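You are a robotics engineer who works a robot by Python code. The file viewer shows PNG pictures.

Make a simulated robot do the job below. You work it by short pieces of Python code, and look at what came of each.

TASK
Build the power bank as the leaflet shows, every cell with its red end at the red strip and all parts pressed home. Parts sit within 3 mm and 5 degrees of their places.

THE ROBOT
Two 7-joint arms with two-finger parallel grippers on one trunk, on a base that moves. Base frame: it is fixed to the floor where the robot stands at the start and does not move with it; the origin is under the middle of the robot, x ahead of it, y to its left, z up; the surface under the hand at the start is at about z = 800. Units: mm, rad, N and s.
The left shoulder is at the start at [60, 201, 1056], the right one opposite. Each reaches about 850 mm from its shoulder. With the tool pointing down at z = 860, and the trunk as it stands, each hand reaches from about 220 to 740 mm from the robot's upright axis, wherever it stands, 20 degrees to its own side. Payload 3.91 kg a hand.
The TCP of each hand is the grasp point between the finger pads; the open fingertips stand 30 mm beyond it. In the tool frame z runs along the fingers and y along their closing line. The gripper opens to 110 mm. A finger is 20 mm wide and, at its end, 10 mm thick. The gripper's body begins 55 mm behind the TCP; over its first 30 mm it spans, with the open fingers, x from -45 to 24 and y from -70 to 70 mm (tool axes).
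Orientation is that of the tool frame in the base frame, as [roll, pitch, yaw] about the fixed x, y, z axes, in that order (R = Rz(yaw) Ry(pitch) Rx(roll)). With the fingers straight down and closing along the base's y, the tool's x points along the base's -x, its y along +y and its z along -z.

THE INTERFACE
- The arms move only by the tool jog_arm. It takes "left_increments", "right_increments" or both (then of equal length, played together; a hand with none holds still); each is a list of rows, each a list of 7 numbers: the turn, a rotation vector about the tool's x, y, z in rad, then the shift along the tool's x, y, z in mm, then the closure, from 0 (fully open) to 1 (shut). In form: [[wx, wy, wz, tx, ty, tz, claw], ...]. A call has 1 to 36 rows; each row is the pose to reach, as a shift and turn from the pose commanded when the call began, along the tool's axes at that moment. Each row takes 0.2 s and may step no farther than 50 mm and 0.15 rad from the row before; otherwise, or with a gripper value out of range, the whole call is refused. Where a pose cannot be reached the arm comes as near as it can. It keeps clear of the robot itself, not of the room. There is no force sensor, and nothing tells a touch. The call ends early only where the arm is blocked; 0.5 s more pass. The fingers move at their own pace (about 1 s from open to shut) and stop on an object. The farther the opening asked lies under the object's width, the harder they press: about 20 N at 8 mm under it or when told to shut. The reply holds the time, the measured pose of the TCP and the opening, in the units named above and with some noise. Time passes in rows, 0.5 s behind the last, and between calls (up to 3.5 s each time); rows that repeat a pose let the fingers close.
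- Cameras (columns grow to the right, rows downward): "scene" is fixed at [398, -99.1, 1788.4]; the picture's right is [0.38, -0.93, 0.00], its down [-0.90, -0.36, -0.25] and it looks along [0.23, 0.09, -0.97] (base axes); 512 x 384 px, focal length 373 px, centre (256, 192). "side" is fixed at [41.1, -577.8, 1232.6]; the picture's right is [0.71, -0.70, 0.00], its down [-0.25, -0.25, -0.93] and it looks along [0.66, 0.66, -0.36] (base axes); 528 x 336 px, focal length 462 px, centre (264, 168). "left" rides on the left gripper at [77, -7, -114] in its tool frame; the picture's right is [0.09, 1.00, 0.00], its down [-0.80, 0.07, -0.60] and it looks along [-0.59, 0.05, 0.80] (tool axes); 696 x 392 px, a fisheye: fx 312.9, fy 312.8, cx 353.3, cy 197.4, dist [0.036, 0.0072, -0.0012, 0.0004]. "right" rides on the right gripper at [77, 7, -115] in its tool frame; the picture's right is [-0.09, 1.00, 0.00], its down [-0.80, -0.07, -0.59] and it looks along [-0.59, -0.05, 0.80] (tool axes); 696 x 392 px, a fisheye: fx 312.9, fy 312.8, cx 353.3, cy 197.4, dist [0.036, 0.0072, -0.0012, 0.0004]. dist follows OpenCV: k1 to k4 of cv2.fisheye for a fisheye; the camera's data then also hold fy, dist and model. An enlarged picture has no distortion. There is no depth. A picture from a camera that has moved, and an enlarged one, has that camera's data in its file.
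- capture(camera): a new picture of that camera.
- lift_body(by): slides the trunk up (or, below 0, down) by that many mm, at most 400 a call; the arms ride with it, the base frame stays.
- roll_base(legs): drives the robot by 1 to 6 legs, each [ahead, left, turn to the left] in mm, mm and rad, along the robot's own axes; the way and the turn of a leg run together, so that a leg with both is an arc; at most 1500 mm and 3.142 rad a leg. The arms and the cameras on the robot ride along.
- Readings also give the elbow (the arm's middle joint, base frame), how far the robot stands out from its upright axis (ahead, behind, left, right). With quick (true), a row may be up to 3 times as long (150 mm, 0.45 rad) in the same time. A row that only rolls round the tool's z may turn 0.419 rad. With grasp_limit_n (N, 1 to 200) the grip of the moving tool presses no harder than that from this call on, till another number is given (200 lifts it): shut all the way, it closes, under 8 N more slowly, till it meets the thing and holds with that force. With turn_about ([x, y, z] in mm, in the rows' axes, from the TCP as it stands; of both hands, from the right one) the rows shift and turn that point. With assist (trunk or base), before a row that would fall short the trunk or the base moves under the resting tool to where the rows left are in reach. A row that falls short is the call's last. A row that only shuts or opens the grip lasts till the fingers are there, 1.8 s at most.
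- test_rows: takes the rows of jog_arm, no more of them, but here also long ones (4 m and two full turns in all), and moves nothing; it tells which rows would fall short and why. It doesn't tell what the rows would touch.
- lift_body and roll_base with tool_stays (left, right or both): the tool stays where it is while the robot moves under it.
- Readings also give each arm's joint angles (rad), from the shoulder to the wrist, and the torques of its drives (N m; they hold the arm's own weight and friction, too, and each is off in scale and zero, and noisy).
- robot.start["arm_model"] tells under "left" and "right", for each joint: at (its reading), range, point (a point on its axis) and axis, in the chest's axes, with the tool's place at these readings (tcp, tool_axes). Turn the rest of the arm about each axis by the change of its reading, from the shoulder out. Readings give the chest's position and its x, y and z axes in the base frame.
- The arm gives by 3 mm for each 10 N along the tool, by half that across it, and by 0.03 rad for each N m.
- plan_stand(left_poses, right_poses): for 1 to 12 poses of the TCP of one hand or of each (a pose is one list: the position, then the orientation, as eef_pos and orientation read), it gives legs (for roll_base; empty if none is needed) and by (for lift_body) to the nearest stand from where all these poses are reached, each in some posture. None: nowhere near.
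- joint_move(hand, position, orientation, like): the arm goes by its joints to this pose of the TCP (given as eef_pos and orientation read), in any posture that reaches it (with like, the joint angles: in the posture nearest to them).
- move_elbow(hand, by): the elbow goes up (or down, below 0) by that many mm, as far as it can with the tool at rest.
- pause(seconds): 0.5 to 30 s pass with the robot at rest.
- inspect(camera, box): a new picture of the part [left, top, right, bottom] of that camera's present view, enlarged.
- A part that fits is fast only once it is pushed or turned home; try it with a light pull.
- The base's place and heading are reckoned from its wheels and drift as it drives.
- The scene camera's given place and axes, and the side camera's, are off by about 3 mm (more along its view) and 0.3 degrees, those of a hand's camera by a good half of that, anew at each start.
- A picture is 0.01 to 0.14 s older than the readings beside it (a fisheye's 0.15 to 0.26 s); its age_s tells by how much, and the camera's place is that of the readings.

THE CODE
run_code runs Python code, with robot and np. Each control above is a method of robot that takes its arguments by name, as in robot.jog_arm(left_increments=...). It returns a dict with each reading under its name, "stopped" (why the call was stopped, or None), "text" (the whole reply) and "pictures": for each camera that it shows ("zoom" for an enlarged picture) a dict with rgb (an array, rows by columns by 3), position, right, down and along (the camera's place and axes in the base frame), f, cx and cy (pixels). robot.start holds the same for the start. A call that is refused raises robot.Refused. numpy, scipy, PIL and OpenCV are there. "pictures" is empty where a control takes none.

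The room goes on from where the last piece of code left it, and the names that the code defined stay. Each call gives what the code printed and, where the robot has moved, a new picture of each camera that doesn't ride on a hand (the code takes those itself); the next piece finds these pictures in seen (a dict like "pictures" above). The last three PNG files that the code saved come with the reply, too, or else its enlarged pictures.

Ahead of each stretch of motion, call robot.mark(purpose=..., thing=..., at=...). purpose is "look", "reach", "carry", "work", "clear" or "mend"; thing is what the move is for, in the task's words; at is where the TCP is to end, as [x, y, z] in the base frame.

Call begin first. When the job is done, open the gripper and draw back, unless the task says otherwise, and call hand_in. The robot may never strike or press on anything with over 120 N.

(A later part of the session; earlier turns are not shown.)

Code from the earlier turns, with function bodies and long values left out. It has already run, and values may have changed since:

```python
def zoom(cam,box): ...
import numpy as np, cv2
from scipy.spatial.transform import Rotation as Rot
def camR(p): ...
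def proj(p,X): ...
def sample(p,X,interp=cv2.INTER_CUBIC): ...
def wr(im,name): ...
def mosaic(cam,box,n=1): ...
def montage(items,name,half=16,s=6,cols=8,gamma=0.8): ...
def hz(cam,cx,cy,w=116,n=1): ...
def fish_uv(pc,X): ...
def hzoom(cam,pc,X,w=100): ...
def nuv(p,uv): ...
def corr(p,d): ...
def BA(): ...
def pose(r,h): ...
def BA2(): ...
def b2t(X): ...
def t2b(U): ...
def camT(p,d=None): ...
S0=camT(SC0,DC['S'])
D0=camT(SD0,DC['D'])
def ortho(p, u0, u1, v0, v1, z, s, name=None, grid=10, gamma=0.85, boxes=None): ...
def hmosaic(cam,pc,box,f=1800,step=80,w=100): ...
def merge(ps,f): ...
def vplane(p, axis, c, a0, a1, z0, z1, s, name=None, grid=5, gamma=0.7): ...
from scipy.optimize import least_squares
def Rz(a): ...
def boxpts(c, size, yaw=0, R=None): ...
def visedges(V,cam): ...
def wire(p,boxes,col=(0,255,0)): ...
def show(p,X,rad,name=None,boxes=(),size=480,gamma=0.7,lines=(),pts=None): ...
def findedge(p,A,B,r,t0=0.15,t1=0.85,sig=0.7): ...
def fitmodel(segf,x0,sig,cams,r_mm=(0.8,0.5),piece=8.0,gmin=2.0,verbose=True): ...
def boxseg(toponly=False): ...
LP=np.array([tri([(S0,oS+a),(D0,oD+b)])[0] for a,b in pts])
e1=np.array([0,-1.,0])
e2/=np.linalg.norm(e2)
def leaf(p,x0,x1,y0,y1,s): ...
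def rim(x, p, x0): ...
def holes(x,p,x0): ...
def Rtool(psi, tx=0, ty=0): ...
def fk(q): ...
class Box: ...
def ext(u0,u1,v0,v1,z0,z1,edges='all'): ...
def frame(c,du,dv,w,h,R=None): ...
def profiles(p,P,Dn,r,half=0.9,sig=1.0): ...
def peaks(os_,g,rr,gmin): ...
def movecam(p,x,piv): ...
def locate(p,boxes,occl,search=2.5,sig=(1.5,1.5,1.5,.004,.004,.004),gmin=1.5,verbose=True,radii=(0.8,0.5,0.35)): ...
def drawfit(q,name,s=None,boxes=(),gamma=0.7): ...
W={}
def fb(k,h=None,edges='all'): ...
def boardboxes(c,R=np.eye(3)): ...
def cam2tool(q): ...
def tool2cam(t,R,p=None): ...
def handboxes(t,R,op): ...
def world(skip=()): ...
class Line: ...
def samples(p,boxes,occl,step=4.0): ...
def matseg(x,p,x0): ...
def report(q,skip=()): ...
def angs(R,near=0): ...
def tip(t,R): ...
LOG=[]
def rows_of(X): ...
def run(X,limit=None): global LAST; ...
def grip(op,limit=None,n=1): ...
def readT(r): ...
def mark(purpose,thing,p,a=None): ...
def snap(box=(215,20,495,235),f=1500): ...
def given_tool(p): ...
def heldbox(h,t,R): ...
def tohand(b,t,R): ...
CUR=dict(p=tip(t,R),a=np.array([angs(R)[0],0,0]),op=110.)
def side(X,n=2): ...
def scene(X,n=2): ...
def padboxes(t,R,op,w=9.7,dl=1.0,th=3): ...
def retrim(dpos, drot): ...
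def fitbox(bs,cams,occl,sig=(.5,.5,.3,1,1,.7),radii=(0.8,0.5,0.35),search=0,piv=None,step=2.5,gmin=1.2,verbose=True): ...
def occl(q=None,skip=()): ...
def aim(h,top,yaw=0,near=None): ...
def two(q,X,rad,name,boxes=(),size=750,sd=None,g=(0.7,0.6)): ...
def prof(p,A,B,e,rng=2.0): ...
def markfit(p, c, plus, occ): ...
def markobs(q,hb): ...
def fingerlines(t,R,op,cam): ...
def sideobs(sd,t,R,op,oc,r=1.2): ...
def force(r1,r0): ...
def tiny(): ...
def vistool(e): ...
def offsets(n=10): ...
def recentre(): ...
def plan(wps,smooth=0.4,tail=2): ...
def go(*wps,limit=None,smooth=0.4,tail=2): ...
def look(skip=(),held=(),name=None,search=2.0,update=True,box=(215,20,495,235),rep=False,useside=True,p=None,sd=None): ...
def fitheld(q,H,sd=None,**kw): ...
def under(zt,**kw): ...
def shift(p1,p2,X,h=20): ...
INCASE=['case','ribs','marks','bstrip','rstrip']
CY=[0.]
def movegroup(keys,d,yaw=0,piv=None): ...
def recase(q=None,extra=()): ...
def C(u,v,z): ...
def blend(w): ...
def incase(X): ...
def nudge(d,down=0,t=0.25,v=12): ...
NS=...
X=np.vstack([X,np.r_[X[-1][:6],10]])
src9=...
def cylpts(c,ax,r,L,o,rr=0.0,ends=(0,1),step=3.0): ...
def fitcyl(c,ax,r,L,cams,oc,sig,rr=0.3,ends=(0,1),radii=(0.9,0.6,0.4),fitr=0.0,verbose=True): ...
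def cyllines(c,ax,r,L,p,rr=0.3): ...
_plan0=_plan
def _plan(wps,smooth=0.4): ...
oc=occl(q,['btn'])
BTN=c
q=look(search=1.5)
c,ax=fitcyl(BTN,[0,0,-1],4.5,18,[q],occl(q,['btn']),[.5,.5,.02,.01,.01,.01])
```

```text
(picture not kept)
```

```python
t,R=q['tool']; H=tohand(Box(c,[9,9,18],0,None),t,R); H.c[1]=0; del W['btn']
grip(0,limit=18); recentre()
def Bd(a,b,z): return C(0.05+a,-65.65+b,818.4+z)
p,a=aim(H,Bd(-23.05,7.53,24.3),0); a=np.array([0,0,CUR['a'][2]]); print(p,a)
mark('carry','button',p,a)
go(dict(dz=25,v=70),dict(p=[45,-150,858],a=a),dict(p=[p[0]+1,p[1]-1.5,860]),dict(p=p+[0,0,10],v=60),dict(p=p,v=30))
q=look(held=[H],search=2.5,rep=True)
def fitbtn(q):
    b=heldbox(H,*q['tool']); c,ax=fitcyl(b.c,-b.R[:,2],4.47,18,[q,q['sd']],occl(q),[.4,.3,.4,1.5,1.5,.01]); return c,ax
c,ax=fitbtn(q); print('foot minus socket',c+18*ax-Bd(-23.05,7.53,3.53))
def showcyl(q,c,ax,r,L,X,rad,name='a.png',size=650):
    a_=show(q,X,rad,None,[],size,0.6,lines=cyllines(c,ax,r,L,q)); b_=show(q['sd'],X,rad,None,[],size,0.6,lines=cyllines(c,ax,r,L,q['sd'])); h=min(len(a_),len(b_)); wr(np.hstack([a_[:h],b_[:h]]),name)
showcyl(q,c,ax,4.5,18,c+[0,0,-12],(22,22))
```

```text
1 rows, t=69.7 stopped: None | aim [  54.94 -166.1   815.55] [ 0.01 -0.16 -0.34] | read [  56.78 -166.76  816.3 ] [ 0.05 -0.26  0.29] open 7.9 chest z 1056.4 torq [-4.43, -14.91, -0.02, -4.63, 0.08, 0.08, 0.02]
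[-23.57 -58.52 837.35] [ 0.    0.   -0.08]
13 rows, t=72.4 stopped: None | aim [-23.57 -58.52 837.35] [ 0.    0.   -0.08] | read [-21.87 -59.19 838.4 ] [ 0.05 -0.26  0.29] open 7.8 chest z 1056.4 torq [-3.59, -10.64, 0.6, -3.75, 0.03, 0.08, -0.01]
edges 146 med 0.03 | side dz 0.35 per line [(0, 0.25), (1, 0.2), (2, -0.05), (3, 0.35)]
SEEN tip [-23.62 -56.9  837.72] ang [ 0.06 -0.17 -0.02] | minus aim [-0.05  1.62  0.37] [ 0.06 -0.17  0.06] | minus cmd [-2.93  2.87  0.73]
mat(22) [-0.03  0.02]; case(44) [-0.   -0.06]; marks(29) [0.   0.01]; bstrip(11) [ 0.01 -0.  ]; board(25) [ 0.02 -0.04]; plate(15) [0.16 0.02]
cyl n [10, 9] med 0.03 moved [ 0.45 -0.04 -0.42  0.34  0.11 -0.    0.  ] -> end0 [-22.99 -56.96 842.65] end1 [-23.13 -56.85 824.65]
foot minus socket [0.29 1.69 2.72]
at 72 s; pictures: scene, side, a.png
```

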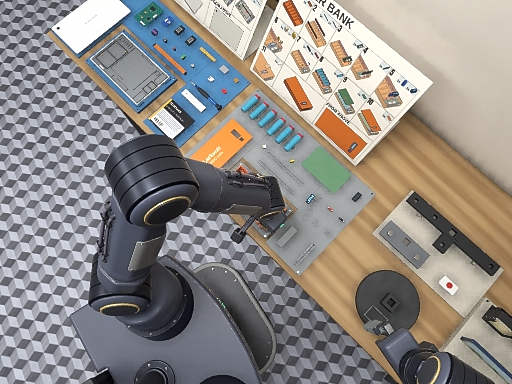

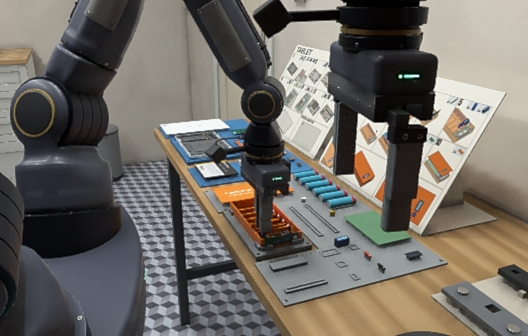

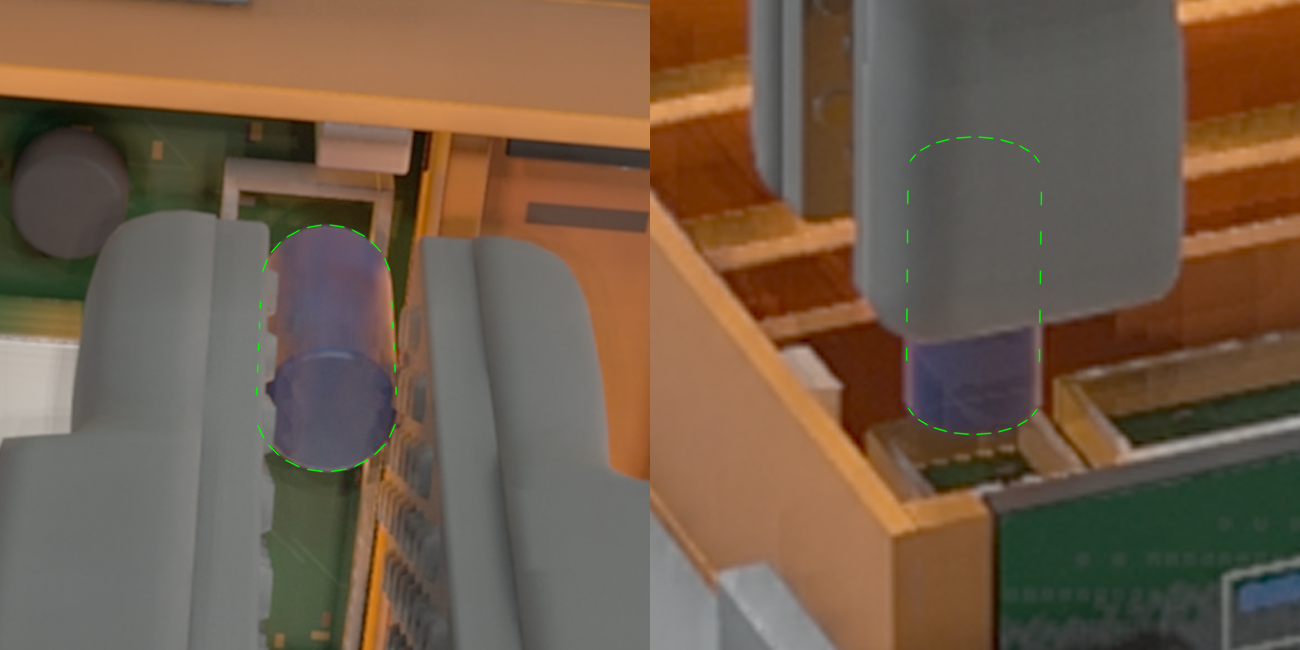

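```python
def setH(c,ax,q):
    global H
    z=-ax; x=np.cross([0,1,0],z); x/=np.linalg.norm(x); H=tohand(Box(c,[9,9,18],R=np.stack([x,np.cross(z,x),z],1),edges=None),*q['tool'])
setH(c,ax,q)
nudge([-0.1,-0.95],1.7)
q=look(held=[H],search=1.5)
c,ax=fitbtn(q); print('foot minus socket',c+18*ax-Bd(-23.05,7.53,3.53))
```

```text
5 rows, t=73.5 stopped: None | aim [-23.72 -57.85 836.02] [ 0.06 -0.17 -0.02] | read [-22.98 -60.42 835.7 ] [ 0.05 -0.26  0.29] open 7.8 chest z 1056.4 torq [-3.29, -10.96, 0.13, -3.51, 0.07, 0.1, 0.01]
edges 125 med 0.02 | side dz 0.35 per line [(0, -0.25), (1, -1.35), (2, -0.55), (3, 0.35)]
SEEN tip [-24.1  -58.44 835.32] ang [ 0.06 -0.14 -0.03] | minus aim [-0.37 -0.59 -0.7 ] [-0.    0.03 -0.01] | minus cmd [-3.29  2.29  0.02]
cyl n [10, 7] med 0.02 moved [ 0.07  0.11 -0.04 -0.34  0.12 -0.    0.  ] -> end0 [-23.4  -58.39 840.2 ] end1 [-23.57 -58.4  822.2 ]
foot minus socket [-0.15  0.14  0.27]
at 74 s; pictures: scene, side, a.png
```

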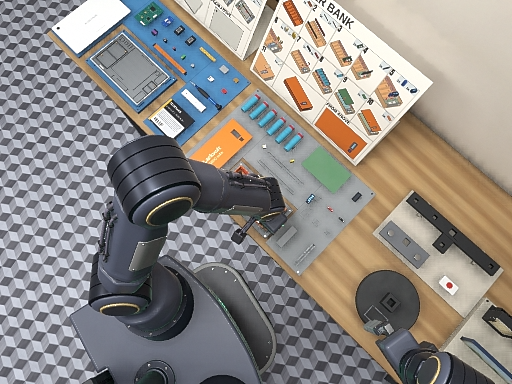

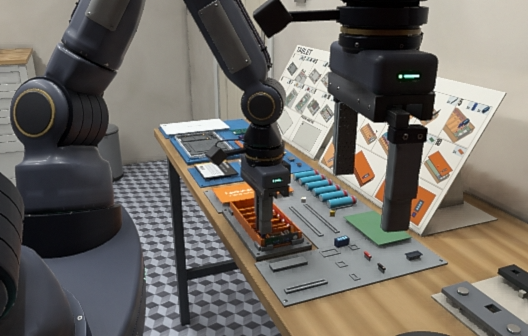

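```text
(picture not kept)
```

```python
setH(c,ax,q)
go(dict(dz=-3.9,v=12),smooth=0.2); FREE=LOG[-1]['r']
q=look(held=[H],search=1.2,update=False)
c,ax=fitbtn(q); e=c+18*ax-Bd(-23.05,7.53,0); print('foot minus seat',e)
if e[2]<1.2:
    mark('work','button',CUR['p']); z=CUR['p'][2]
    go(dict(dz=-8.5,v=14),smooth=0.3,tail=1)
    q=under(z-1,held=[H],search=1.5)
    c,ax=fitcyl(Bd(-23.05,7.53,18),[0,0,-1],4.47,18,[q,q['sd']],occl(q),[.4,.3,.5,1.5,1.5,.01]); print('foot minus seat',c+18*ax-Bd(-23.05,7.53,0))
showcyl(q,c,ax,4.5,18,c+[0,0,-8],(22,22),size=550)
```

```text
5 rows, t=74.6 stopped: None | aim [-24.1  -58.44 831.42] [ 0.06 -0.14 -0.03] | read [-22.23 -59.89 833.3 ] [ 0.05 -0.26  0.29] open 7.8 chest z 1056.4 torq [-3.88, -10.73, 0.11, -3.28, 0.06, 0.02, 0.03]
edges 115 med 0.02 | side dz 0.20 per line [(0, 0.0), (1, 0.5), (2, -0.55), (3, 0.2)]
SEEN tip [-23.62 -59.   831.58] ang [ 0.07 -0.16 -0.02] | minus aim [ 0.48 -0.55  0.16] [ 0.01 -0.02  0.01] | minus cmd [-2.81  1.75  0.18]
cyl n [6, 1] med 0.02 moved [-0.02  0.04  0.13 -0.5   1.41  0.    0.  ] -> end0 [-22.95 -58.9  836.59] end1 [-23.56 -59.06 818.61]
foot minus seat [-0.14 -0.53  0.21]
6 rows, t=75.9 stopped: None | aim [-24.1  -58.44 822.92] [ 0.06 -0.14 -0.03] | read [-21.27 -60.01 829.7 ] [ 0.05 -0.15  0.17] open 7.9 chest z 1055.3 torq [-1.58, -6.54, 0.0, -1.56, 0.1, -0.07, -0.04]
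edges 110 med 0.02 | side dz -1.70 per line [(0, -0.25), (1, 0.55), (2, -0.55), (3, -1.7)]
SEEN tip [-23.68 -58.99 829.03] ang [ 0.08 -0.2  -0.07] | minus aim [ 0.41 -0.54 -1.39] [ 0.02 -0.06 -0.04] | minus cmd [-2.85  1.81  6.13]
force [-0.87 -0.12 16.1 ]
cyl n [6] med 0.03 moved [ 0.08 -0.27  0.09 -0.6   1.25 -0.    0.  ] -> end0 [-23.35 -58.81 836.49] end1 [-23.74 -59.   818.5 ]
foot minus seat [-0.32 -0.46  0.1 ]
at 76 s; pictures: scene, side, a.png
```

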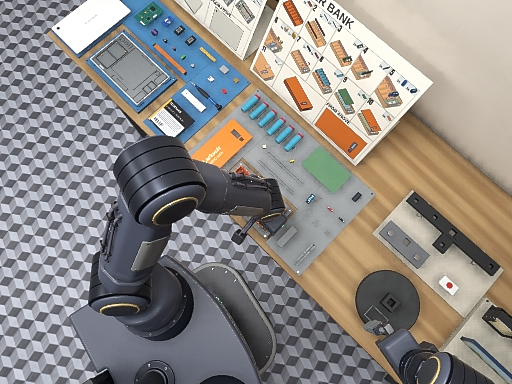

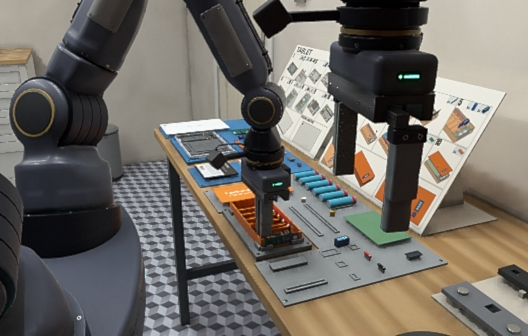

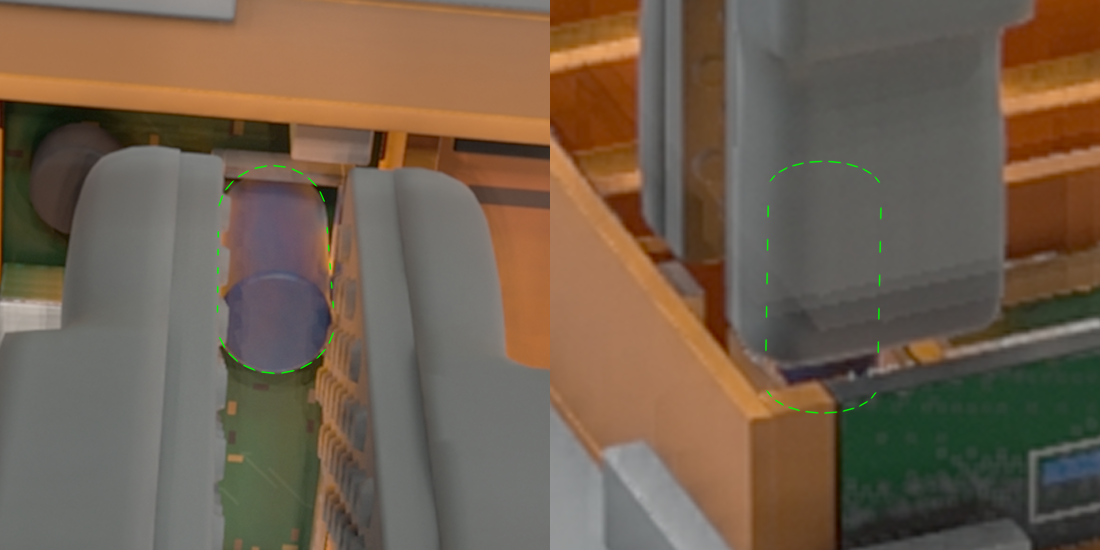

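```python
X=plan([dict(dz=6.3,v=35)],0.2,tail=0); X=np.vstack([X,np.r_[X[-1][:6],14]]); run(X)
mark('work','button',[CUR['p'][0],CUR['p'][1],836])
X=plan([dict(dz=11,v=45)],0.2,tail=0); X=np.vstack([X,np.r_[X[-1][:6],0]]); s0=CUR['p'].copy()
CUR['p']=X[-1][:3].copy(); op=CUR['op']; CUR['op']=0; X2=plan([dict(dz=-3.5,v=20),dict(dz=-9.5,v=15)],0.3,tail=1); CUR['p']=s0; CUR['op']=op
run(np.vstack([X,X2]),limit=10)
W['btn']=[Box(Bd(-23.05,7.3,18),[9,9,18],0,None)]; INCASE.append('btn')
q=under(836,search=1.5)
two(q,[-23,-58,830],(25,25),'a.png',[],size=550,sd=q['sd'])
```

```text
3 rows, t=77.0 stopped: None | aim [-24.1  -58.44 829.22] [ 0.06 -0.14 -0.03] | read [-21.99 -59.99 831.2 ] [0.05 0.26 0.11] open 14.0 chest z 1055.1 torq [-3.22, -10.9, 0.36, -3.28, 0.06, 0.15, -0.02]
11 rows, t=80.7 stopped: None | aim [-24.1  -58.44 827.22] [ 0.06 -0.14 -0.03] | read [-21.5  -61.04 837.7 ] [0.05 0.15 0.06] open 0.2 chest z 1056.0 torq [-1.68, -2.44, 0.33, 0.31, 0.26, -0.47, -0.02]
edges 159 med 0.02 | side dz 0.90 per line [(0, 0.0), (2, -0.3), (3, 1.0)]
SEEN tip [-22.97 -59.38 836.37] ang [ 0.11  0.03 -0.13] | minus aim [ 1.13 -0.94  0.37] [ 0.06  0.17 -0.1 ] | minus cmd [-2.14  1.39  9.17]
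force [-1.53  3.24 30.27]
at 81 s; pictures: scene, side, a.png
```

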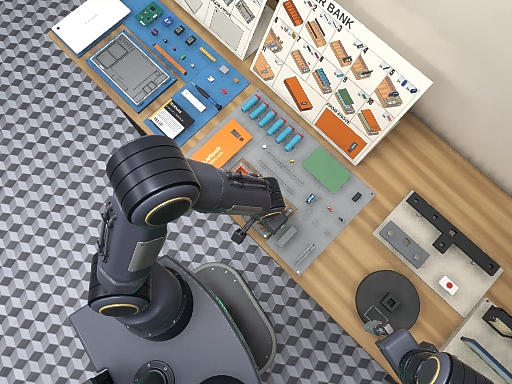

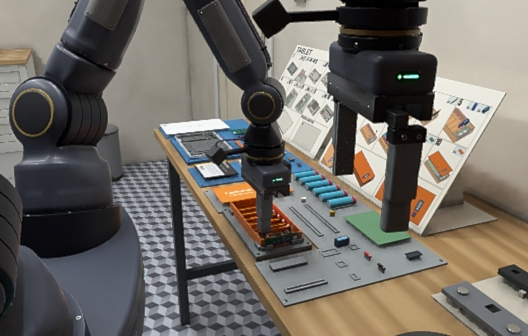

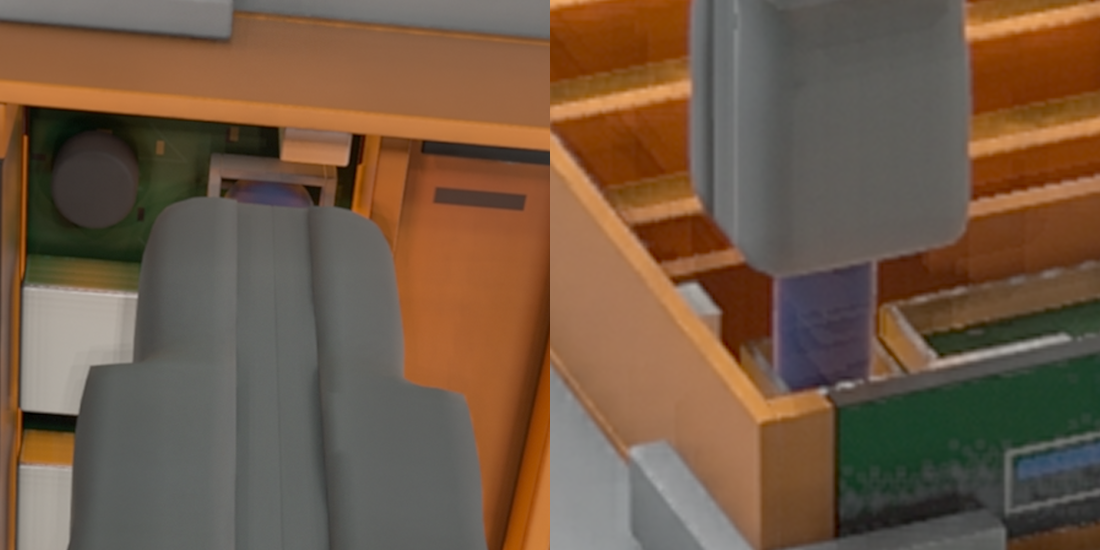

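```python
recentre(); mark('reach','display',[108.64,-110.17,825],5.15)
go(dict(dz=22,v=70),dict(p=[-10,-63,856],op=22),dict(p=[105,-109,845],a=[5.15,0,0]),dict(p=[108.64,-110.17,835],v=60),dict(p=[108.64,-110.17,825],v=35))
recase()
q=look(search=2.5,rep=True)
B=fitbox(W['disp'],[q],occl(q,['disp']),sig=(.5,.5,.02,.02,.02,1),radii=(0.6,0.45,0.35)); 
sd=side([-23,-58,828],3); c,ax=fitcyl(Bd(-23.05,7.53,18),[0,0,-1],4.47,18,[sd],occl(None,['btn']),[.4,.4,.1,1,1,.01]); print('button top in board',c-Bd(-23.05,7.53,0))
show(sd,[0,-65,825],(50,33),'a.png',[],900,0.6,lines=cyllines(c,ax,4.5,18,sd));
```

```text
12 rows, t=83.2 stopped: None | aim [ 108.64 -110.17  825.  ] [5.15 0.   0.  ] | read [ 110.12 -110.93  827.2 ] [4.92 0.15 0.4 ] open 22.0 chest z 1055.9 torq [-5.3, -16.53, 0.16, -4.76, 0.03, 0.01, 0.0]
case at [-0.29 -0.45] yaw -0.02 moved [ 0.11 -0.02]
edges 255 med 0.07 | side dz 0.20 per line [(0, -0.8), (1, 0.0), (2, -1.8), (3, 0.2)]
SEEN tip [ 109.5  -110.18  826.21] ang [4.98 0.29 0.21] | minus aim [ 0.86 -0.01  1.21] [-0.17  0.29  0.21] | minus cmd [-1.8   1.77  1.55]
mat(4) [-0.    0.02]; case(16) [0.12 0.04]; disp(33) [0.13 0.  ]; rlink(18) [0.1  0.09]; stands(69) [0.01 0.02]; board(9) [-0.08 -0.01]; nests(97) [-0.05  0.  ]
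fit n [55] med 0.03 moved [ 0.18  0.02 -0.    0.    0.    0.14] -> top [ 108.82 -110.15  817.55] rpy [0.   0.   5.29]
cyl n [18] med 0.06 moved [-0.02  0.43  0.05  0.22 -0.09  0.    0.  ] -> end0 [-23.33 -58.12 836.45] end1 [-23.3  -58.05 818.45]
button top in board [-0.02  0.43 18.05]
at 83 s; pictures: scene, side, a.png
```

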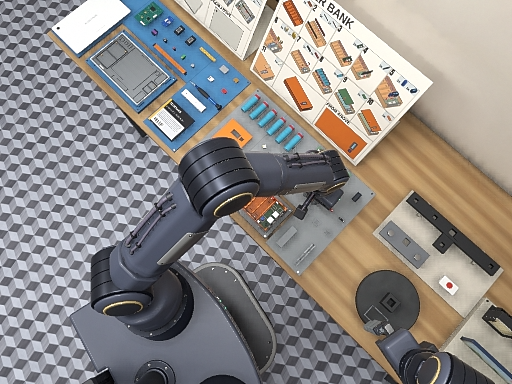

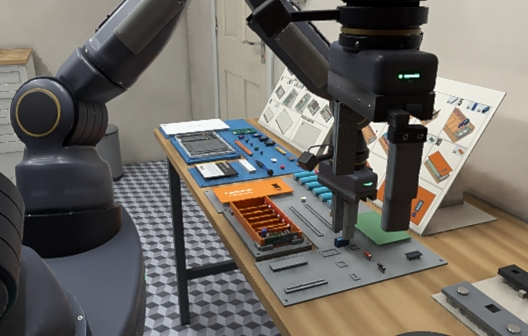

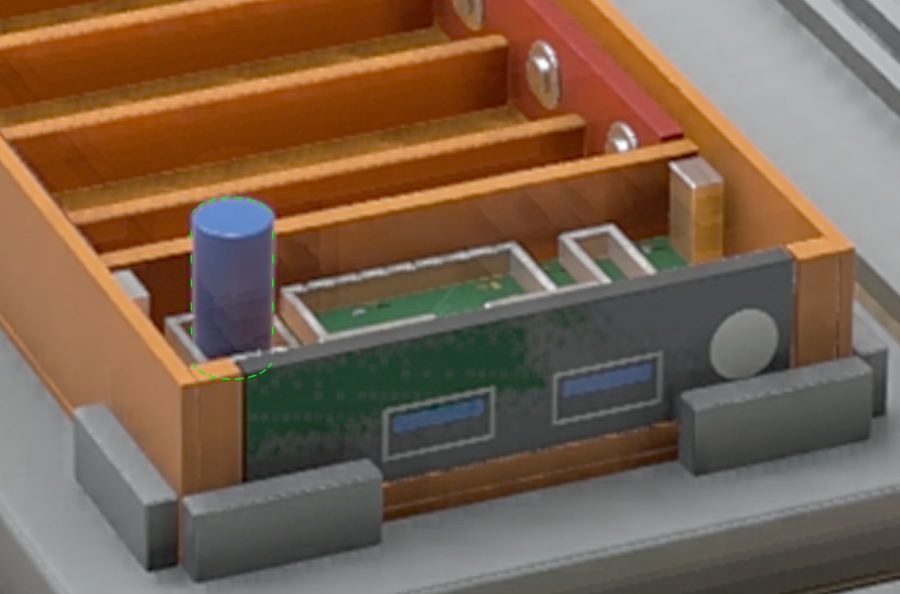

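```python
W['disp']=B; blend(0.6)
mark('reach','display',[108.8,-110.15,813.7],5.2)
go(dict(p=[108.8,-110.15,813.7],a=[5.2,CUR['a'][1],CUR['a'][2]],op=18,v=28),smooth=0.3)
q=look(search=1.5)
B=fitbox(W['disp'],[q],occl(q,['disp']),sig=(.5,.5,.02,.02,.02,1),radii=(0.6,0.45,0.35)); H=tohand(B[0],*q['tool']); print(H.c)
```

```text
6 rows, t=84.5 stopped: None | aim [ 108.8  -110.15  813.7 ] [5.2  0.29 0.21] | read [ 109.74 -111.02  813.8 ] [5.27 0.03 0.4 ] open 17.7 chest z 1055.9 torq [-5.26, -16.68, 0.13, -4.9, 0.05, 0.02, -0.01]
edges 221 med 0.05 | side dz 0.35 per line [(0, 0.05), (2, -0.05), (3, 0.4)]
SEEN tip [ 108.89 -110.01  813.62] ang [5.41 0.23 0.54] | minus aim [ 0.09  0.14 -0.08] [ 0.21 -0.07  0.33] | minus cmd [-2.2   1.84  0.67]
fit n [57] med 0.04 moved [-0.   -0.02 -0.    0.    0.    0.12] -> top [ 108.82 -110.17  817.55] rpy [0.01 0.   5.41]
[ 0.13 -0.17 26.07]
at 85 s; pictures: scene, side, a.png
```

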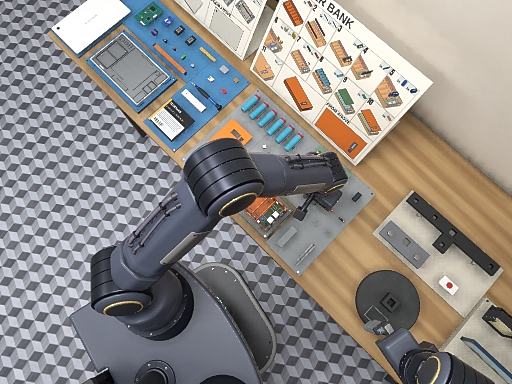

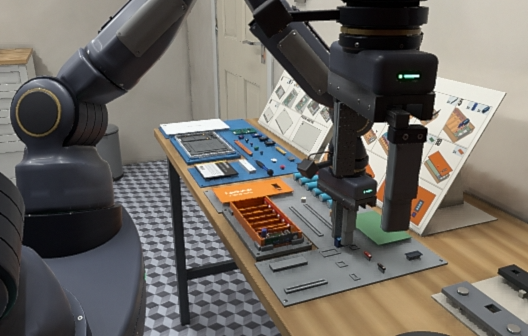

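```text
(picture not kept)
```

```python
H.c[1]=0; del W['disp']
grip(0,limit=10); recentre()
p,a=aim(H,Bd(0,7.53,14.8+6.6),CY[0]); p[1]-=0.4; print(p,a)
mark('carry','display',p,a)
go(dict(dz=25,v=70),dict(p=[95,-104,853]),dict(p=[p[0]+2,p[1]-1,856],a=a),dict(p=p+[0,0,10],v=60),dict(p=p,v=30))
q=look(held=[H],search=2.5,rep=True)
B,H=fitheld(q,H,sig=(.4,.3,.3,1,1,.5),radii=(0.7,0.5,0.35)); print('foot minus socket',B[0].V[4:].mean(0)-Bd(0,7.53,3.53))
two(q,[0,-58,830],(25,25),'a.png',B,size=600,sd=q['sd'])
```

```text
1 rows, t=85.7 stopped: None | aim [ 108.89 -110.01  813.62] [5.41 0.23 0.54] | read [ 110.23 -112.43  815.  ] [5.33 0.38 0.29] open 11.9 chest z 1055.9 torq [-4.11, -14.84, 0.49, -5.18, 0.03, 0.13, -0.04]
[ -0.18 -58.98 835.87] [-0.02  0.23  0.53]
12 rows, t=88.3 stopped: None | aim [ -0.18 -58.98 835.87] [-0.02  0.23  0.53] | read [  0.85 -60.32 837.  ] [-0.12  0.32  0.63] open 11.8 chest z 1055.9 torq [-3.58, -11.93, 0.49, -3.73, 0.03, 0.09, -0.05]
edges 246 med 0.05 | side dz 0.90 per line [(2, 0.2), (3, 0.9)]
SEEN tip [ -1.23 -59.68 835.19] ang [-0.01  0.07  0.47] | minus aim [-1.06 -0.7  -0.69] [ 0.01 -0.17 -0.06] | minus cmd [-3.75  0.81 -0.36]
mat(25) [-0.05  0.03]; case(76) [0.02 0.07]; marks(30) [-0.    0.02]; bstrip(9) [ 0.06 -0.  ]; rstrip(14) [-0.21  0.  ]; board(60) [-0.04 -0.05]; plate(16) [ 0.15 -0.03]; nests(16) [ 0.05 -0.07]
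fit n [23, 26] med 0.08 moved [ 0.53  0.15  0.27 -0.56 -0.22  0.26] -> top [ -0.8  -59.53 839.38] rpy [-0.4  -0.28  0.25]
foot minus socket [-0.46 -1.07  2.65]
at 88 s; pictures: scene, side, a.png
```

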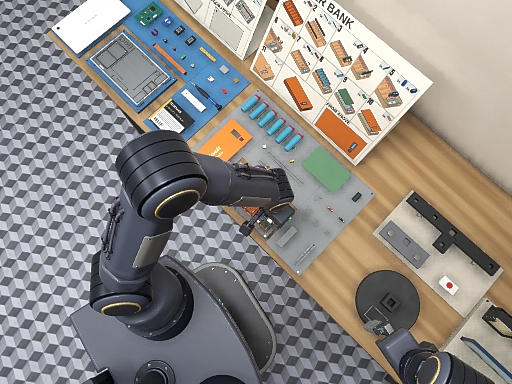

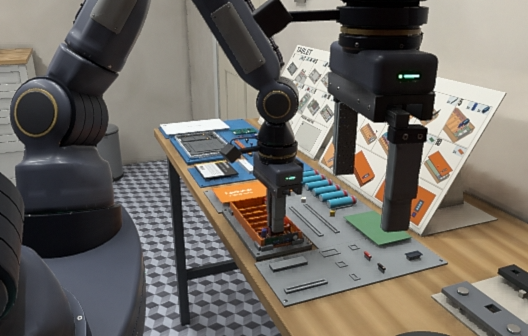

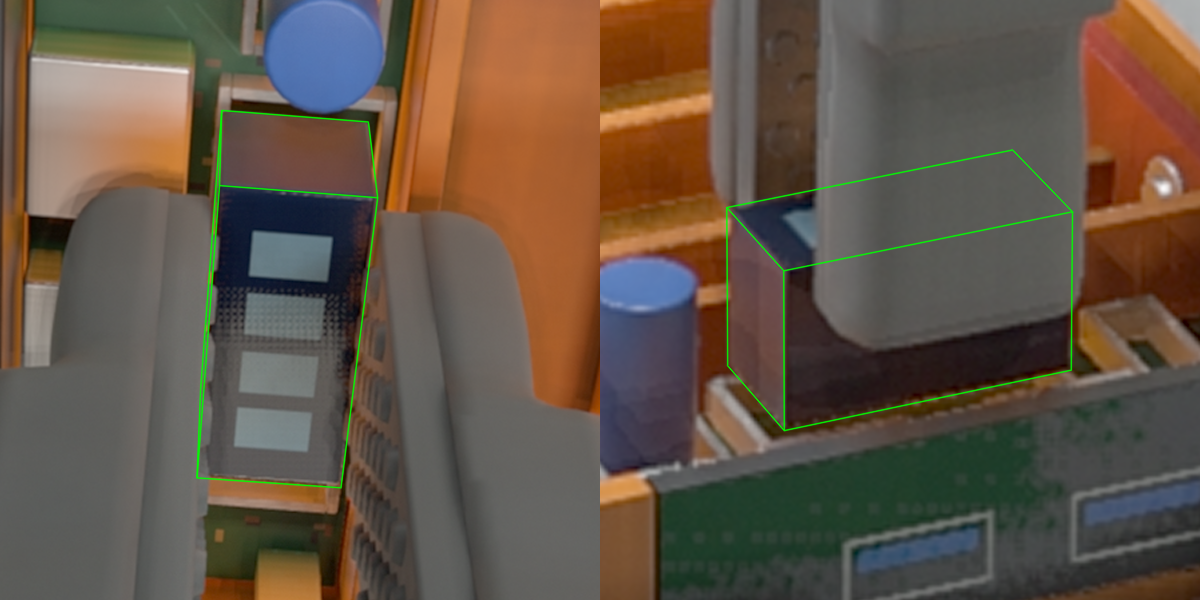

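```python
nudge([0.1,0.55],1.6)
q=look(held=[H],search=1.5)
B,H=fitheld(q,H,sig=(.3,.2,.3,.6,.6,.4),radii=(0.6,0.45,0.35)); print('foot minus socket',B[0].V[4:].mean(0)-Bd(0,7.53,3.53))
```

```text
5 rows, t=89.4 stopped: None | aim [ -1.13 -59.13 833.59] [-0.01  0.07  0.47] | read [  0.61 -59.07 835.1 ] [-0.12  0.09  0.8 ] open 11.8 chest z 1055.9 torq [-3.9, -11.14, 0.16, -3.88, 0.08, 0.06, 0.0]
edges 247 med 0.05 | side dz 0.55 per line [(2, -0.3), (3, 0.7)]
SEEN tip [ -0.56 -58.09 834.35] ang [-0.02  0.07  0.46] | minus aim [0.57 1.05 0.76] [-0.01  0.   -0.01] | minus cmd [-3.18  1.87  0.4 ]
fit n [23, 25] med 0.06 moved [-0.01 -0.15 -0.08  0.38  0.22  0.13] -> top [ -0.13 -58.09 838.46] rpy [-0.02 -0.07  0.37]
foot minus socket [0.15 0.48 1.73]
at 89 s; pictures: scene, side, a.png
```

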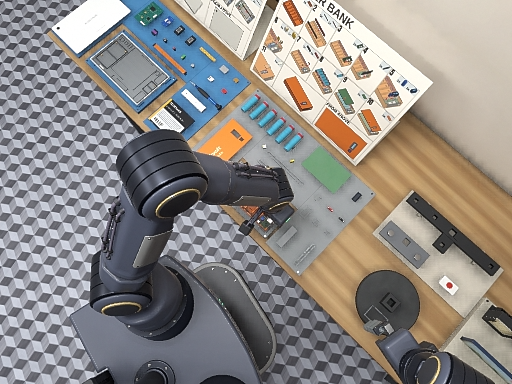

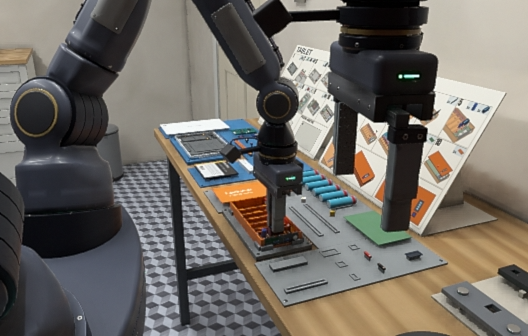

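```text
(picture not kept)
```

```python
go(dict(p=CUR['p']+[0,-0.08,-5.3],v=11),smooth=0.2); print('force',force(LOG[-1]['r'],LOG[-2]['r']))
q=look(held=[H],search=1.5,update=False)
B,H=fitheld(q,H,sig=(.3,.2,.3,.6,.6,.4),radii=(0.6,0.45,0.35)); print('foot minus seat',B[0].V[4:].mean(0)-Bd(0,7.53,0))
two(q,[0,-58,830],(25,25),'a.png',B,size=500,sd=q['sd'])
```

```text
6 rows, t=90.7 stopped: None | aim [ -0.56 -58.17 829.05] [-0.02  0.07  0.46] | read [  0.87 -59.69 831.7 ] [-0.06  0.15  0.57] open 11.8 chest z 1055.9 torq [-4.34, -11.09, 0.22, -2.73, 0.16, 0.11, 0.05]
force [ 2.16  0.64 -1.16]
edges 221 med 0.06 | side dz 0.55 per line [(2, 0.2), (3, 0.55)]
SEEN tip [ -0.79 -58.66 829.61] ang [-0.01  0.11  0.1 ] | minus aim [-0.22 -0.5   0.57] [ 0.01  0.04 -0.36] | minus cmd [-3.39  1.41  0.97]
fit n [17, 11] med 0.03 moved [ 0.4  -0.06 -0.06  0.17  0.19 -0.06] -> top [  0.02 -58.72 833.67] rpy [ 0.1  -0.25  0.32]
foot minus seat [ 0.35 -0.12  0.47]
at 91 s; pictures: scene, side, a.png
```

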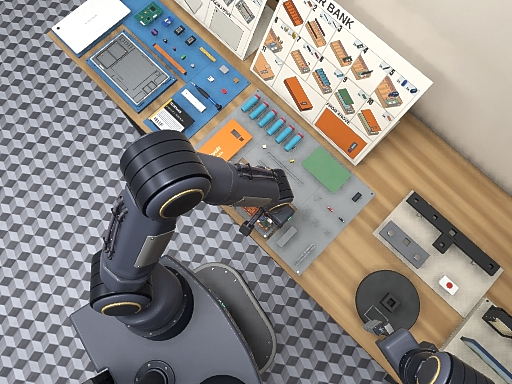

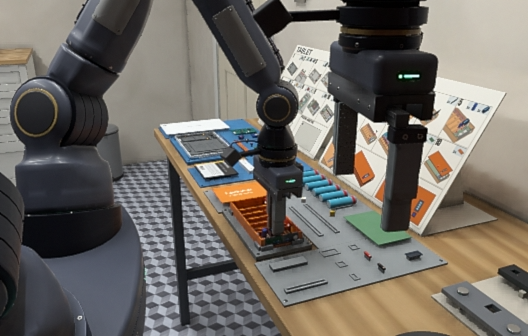

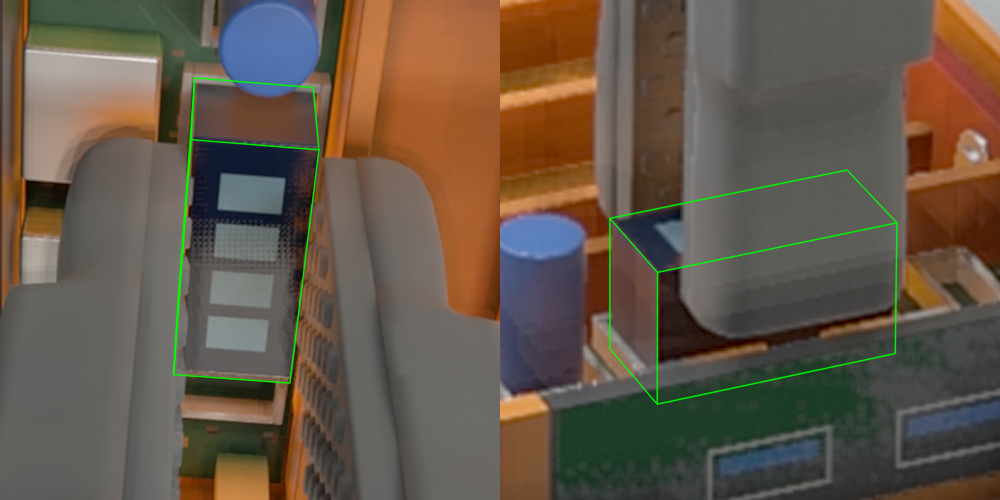

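```python
FREE=LOG[-1]['r']; grip(16)
W['disp']=[Box(Bd(0,7.53,14.8),[26,12,14.8],CY[0])]; INCASE.append('disp')
recentre(); tgt=Bd(0,7.53+12.5,14.8); mark('work','display',tgt)
go(dict(dz=8,v=40),dict(p=tgt+[0,0,5],a=[0,0,0],v=60),dict(p=tgt+[0,0,0.5],v=25),dict(p=tgt+[0,0,-9.8],v=16),smooth=0.3,tail=1)
q=under(833,search=2)
B=fitbox(W['disp'],[q,q['sd']],occl(q,['disp']),sig=(.4,.4,.4,.6,.6,.4),radii=(0.6,0.45,0.35)); print('foot minus seat',B[0].V[4:].mean(0)-Bd(0,7.53,0))
two(q,[0,-58,830],(30,25),'a.png',B,size=550,sd=q['sd'])
```

```text
1 rows, t=91.5 stopped: None | aim [ -0.56 -58.17 829.05] [-0.02  0.07  0.46] | read [  1.44 -59.72 830.11] [-0.    0.44  1.03] open 16.5 chest z 1055.8 torq [-3.43, -11.18, 0.66, -4.18, 0.16, 0.16, -0.05]
9 rows, t=93.4 stopped: None | aim [ -0.26 -46.07 823.4 ] [0. 0. 0.] | read [  3.08 -47.66 833.91] [-0.12  1.07  0.  ] open 16.1 chest z 1056.9 torq [-1.42, -3.75, 0.25, -0.26, 0.21, -0.06, -0.05]
edges 328 med 0.06 | side dz 0.40 per line [(0, -0.15), (1, -1.0), (2, -1.1), (3, 0.55)]
SEEN tip [  0.64 -46.93 833.12] ang [ 0.02  0.71 -0.22] | minus aim [ 0.9  -0.86  0.12] [ 0.02  0.71 -0.22] | minus cmd [-1.98  0.93 10.08]
force [-2.56  1.31 25.84]
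fit n [23, 17] med 0.06 moved [ 0.22  0.09 -0.16 -0.03  0.04 -0.31] -> top [ -0.04 -58.48 833.04] rpy [-0.03  0.04 -0.33]
foot minus seat [ 0.21  0.08 -0.16]
at 93 s; pictures: scene, side, a.png
```

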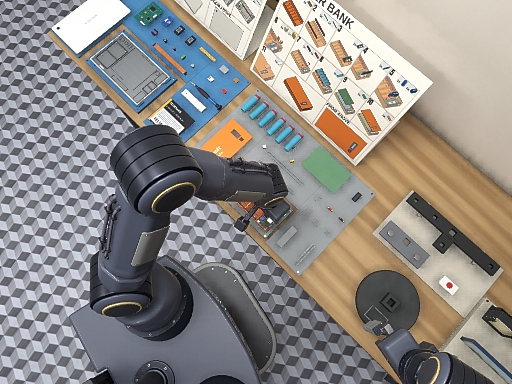

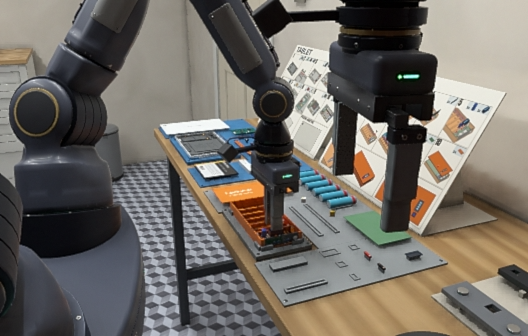

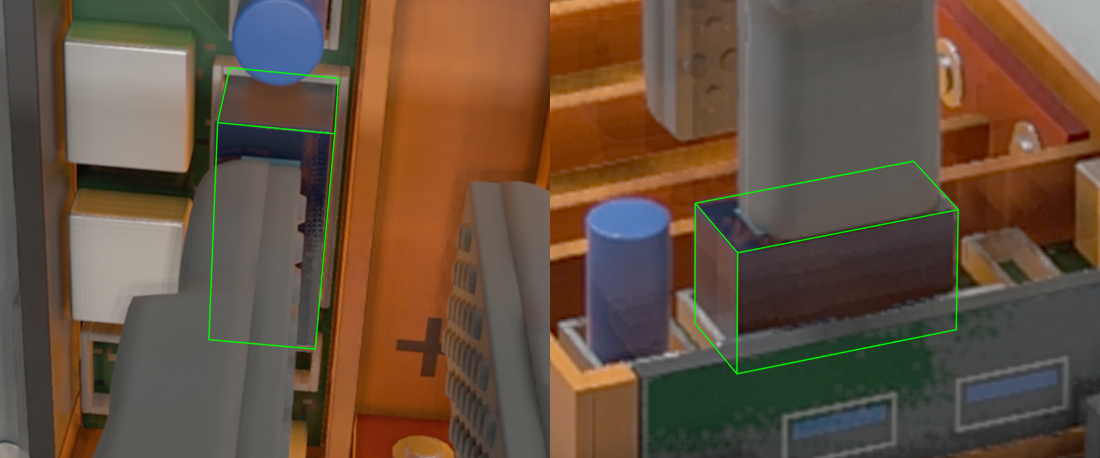

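```python
c=leaf.__code__; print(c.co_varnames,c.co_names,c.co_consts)
p=robot.capture(camera='scene')['pictures']['scene']
wr(np.clip(cv2.resize(p['rgb'],None,fx=2,fy=2,interpolation=cv2.INTER_CUBIC),0,255),'a.png')
p2=robot.capture(camera='side')['pictures']['side']
wr(np.clip(cv2.resize(p2['rgb'],None,fx=2,fy=2,interpolation=cv2.INTER_CUBIC),0,255),'b.png')
print(D0.keys(), D0['rgb'].shape, S0['rgb'].shape)
```

```text
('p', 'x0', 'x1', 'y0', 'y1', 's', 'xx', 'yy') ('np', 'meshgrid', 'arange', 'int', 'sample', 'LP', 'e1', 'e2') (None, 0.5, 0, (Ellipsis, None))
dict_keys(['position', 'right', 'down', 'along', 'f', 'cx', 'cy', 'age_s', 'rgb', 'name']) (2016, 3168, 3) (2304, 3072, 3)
at 93 s; pictures: a.png, b.png
```

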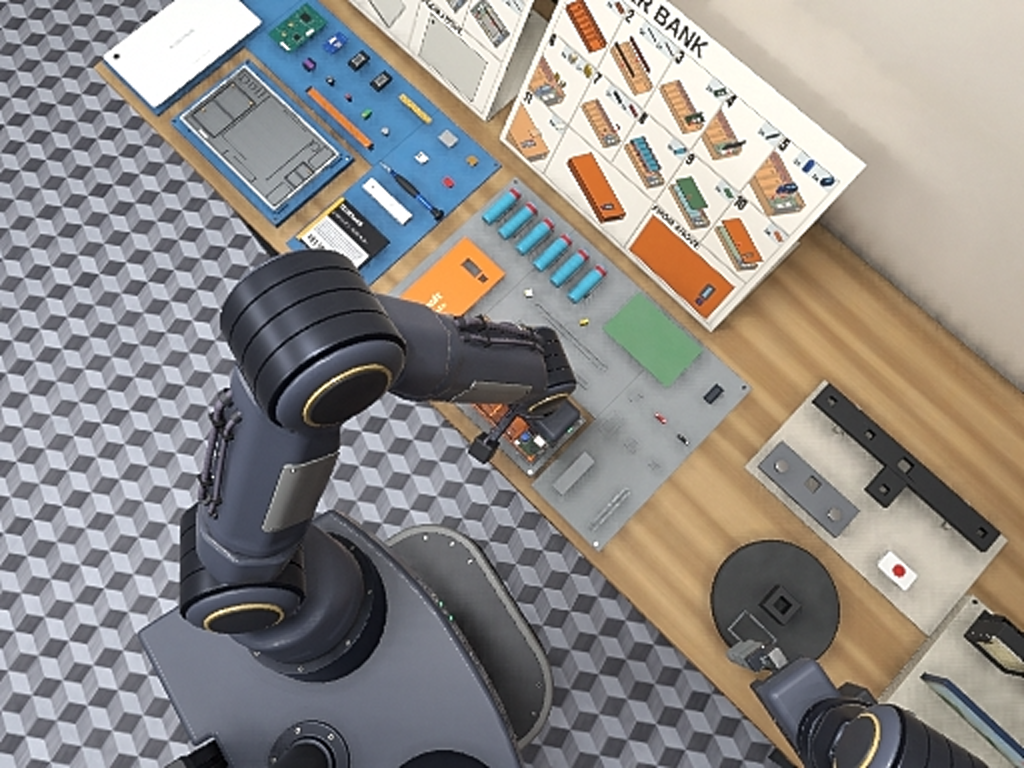

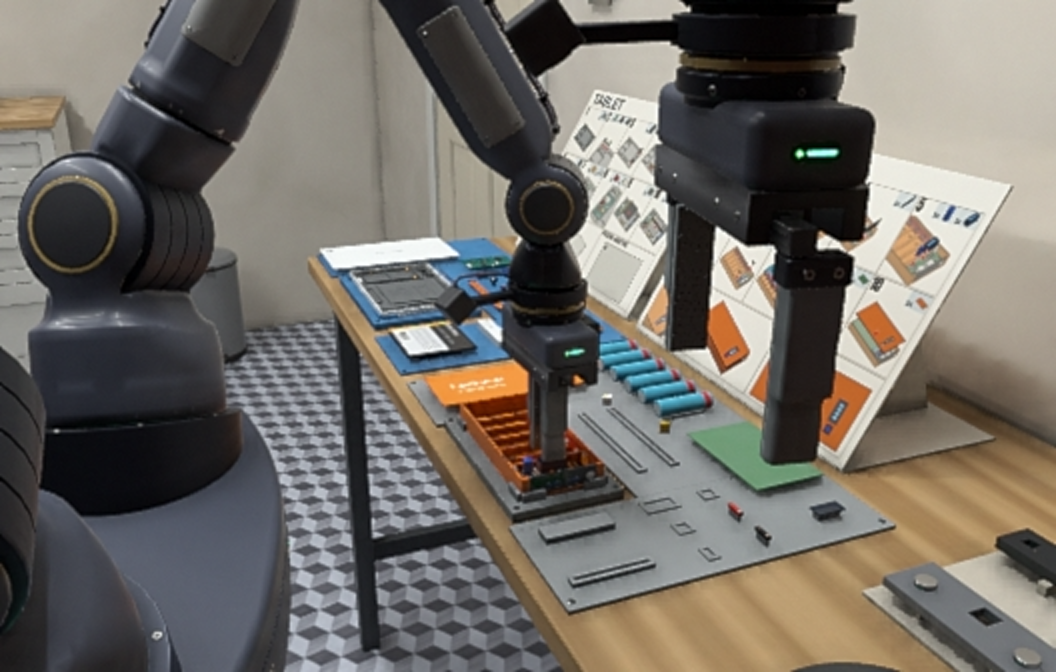

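```python
print(LP,e1,e2)
c=wr.__code__; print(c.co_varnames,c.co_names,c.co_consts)
im=S0['rgb']
# leaflet area in scene picture (1024 scale): x 495..870, y 0..330 -> x3
sub=im[0:1000,1480:2620]
wr(cv2.resize(sub,None,fx=1.3,fy=1.3,interpolation=cv2.INTER_CUBIC),'a.png')
```

```text
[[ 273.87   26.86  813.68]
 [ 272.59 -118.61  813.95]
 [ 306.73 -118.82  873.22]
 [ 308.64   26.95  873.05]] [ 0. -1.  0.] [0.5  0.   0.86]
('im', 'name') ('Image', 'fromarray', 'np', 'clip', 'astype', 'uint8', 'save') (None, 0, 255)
at 93 s; pictures: a.png
```

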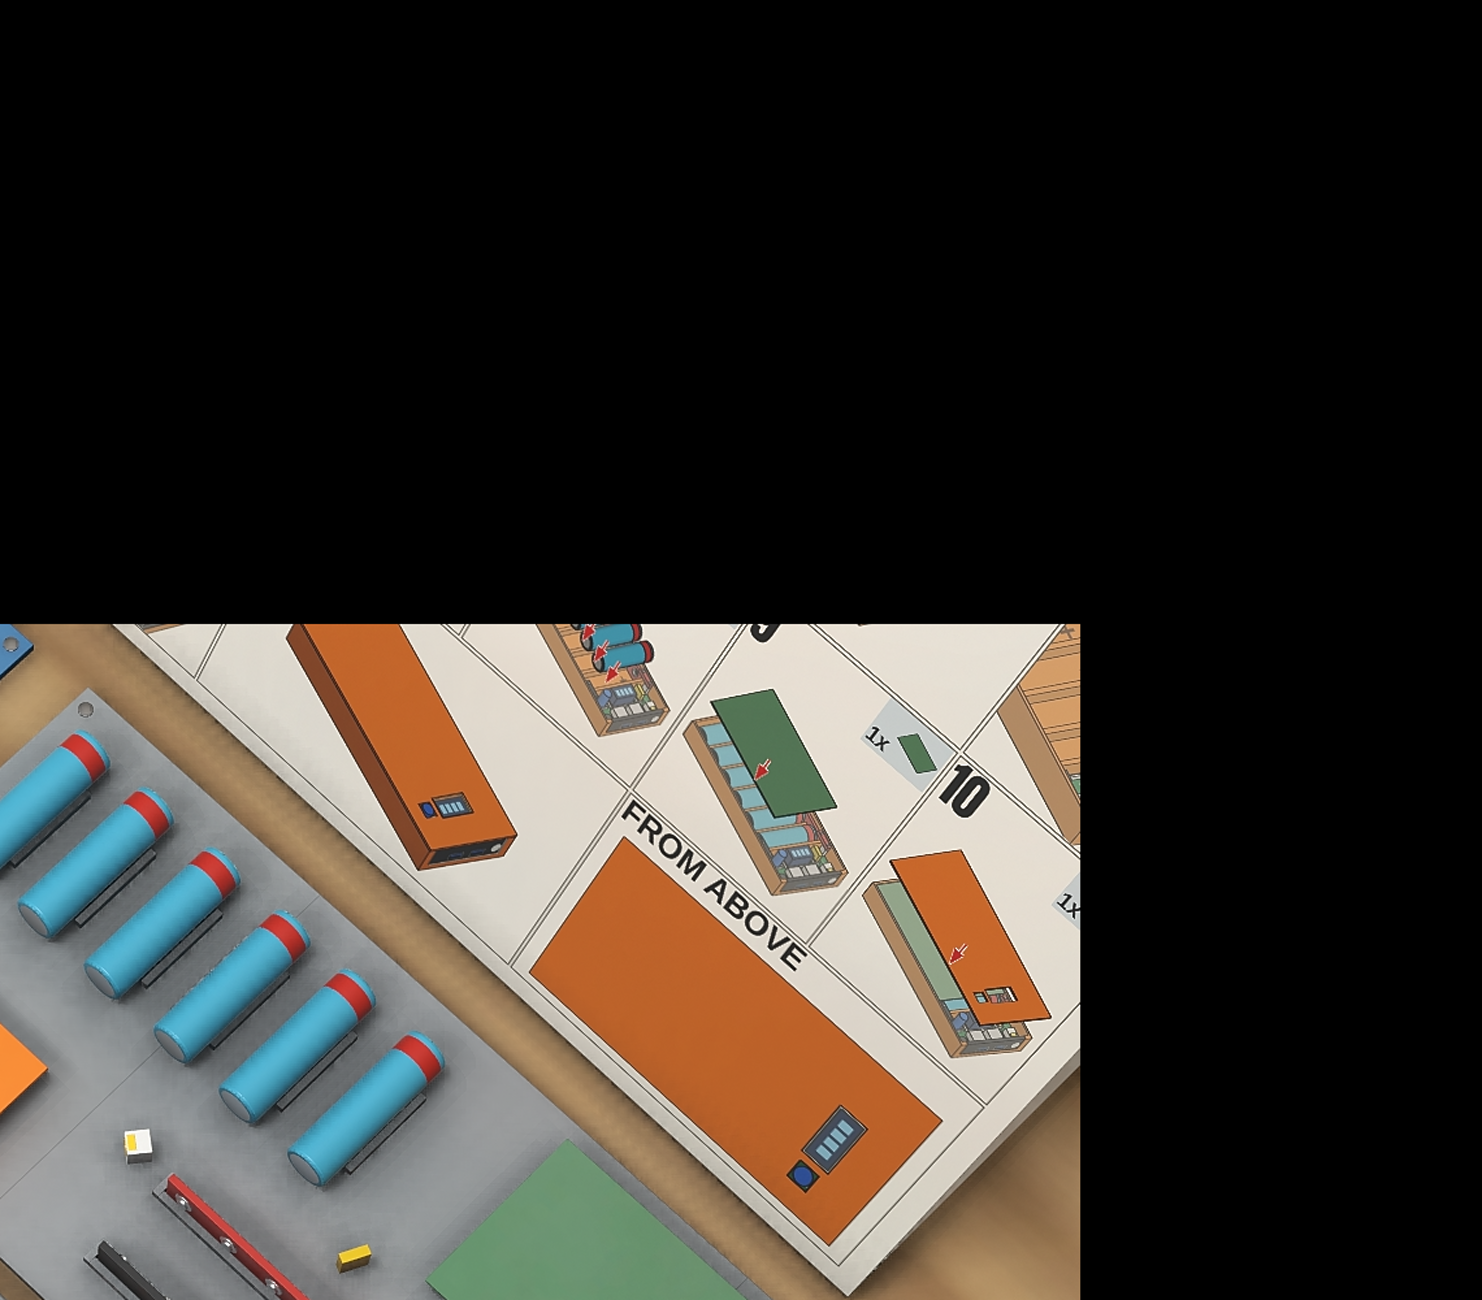

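```python
c=zoom.__code__; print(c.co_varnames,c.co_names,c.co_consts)
ims=[]
for box in [(255,18,295,58),(283,38,323,78),(247,45,287,85)]:
    z=zoom('scene',list(box))
    ims.append(cv2.resize(np.asarray(z['rgb']).astype(np.uint8),(640,640),interpolation=cv2.INTER_CUBIC))
wr(np.hstack(ims),'a.png')
```

```text
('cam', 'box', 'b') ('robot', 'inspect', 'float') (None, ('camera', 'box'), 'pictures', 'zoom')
at 93 s; pictures: a.png
```

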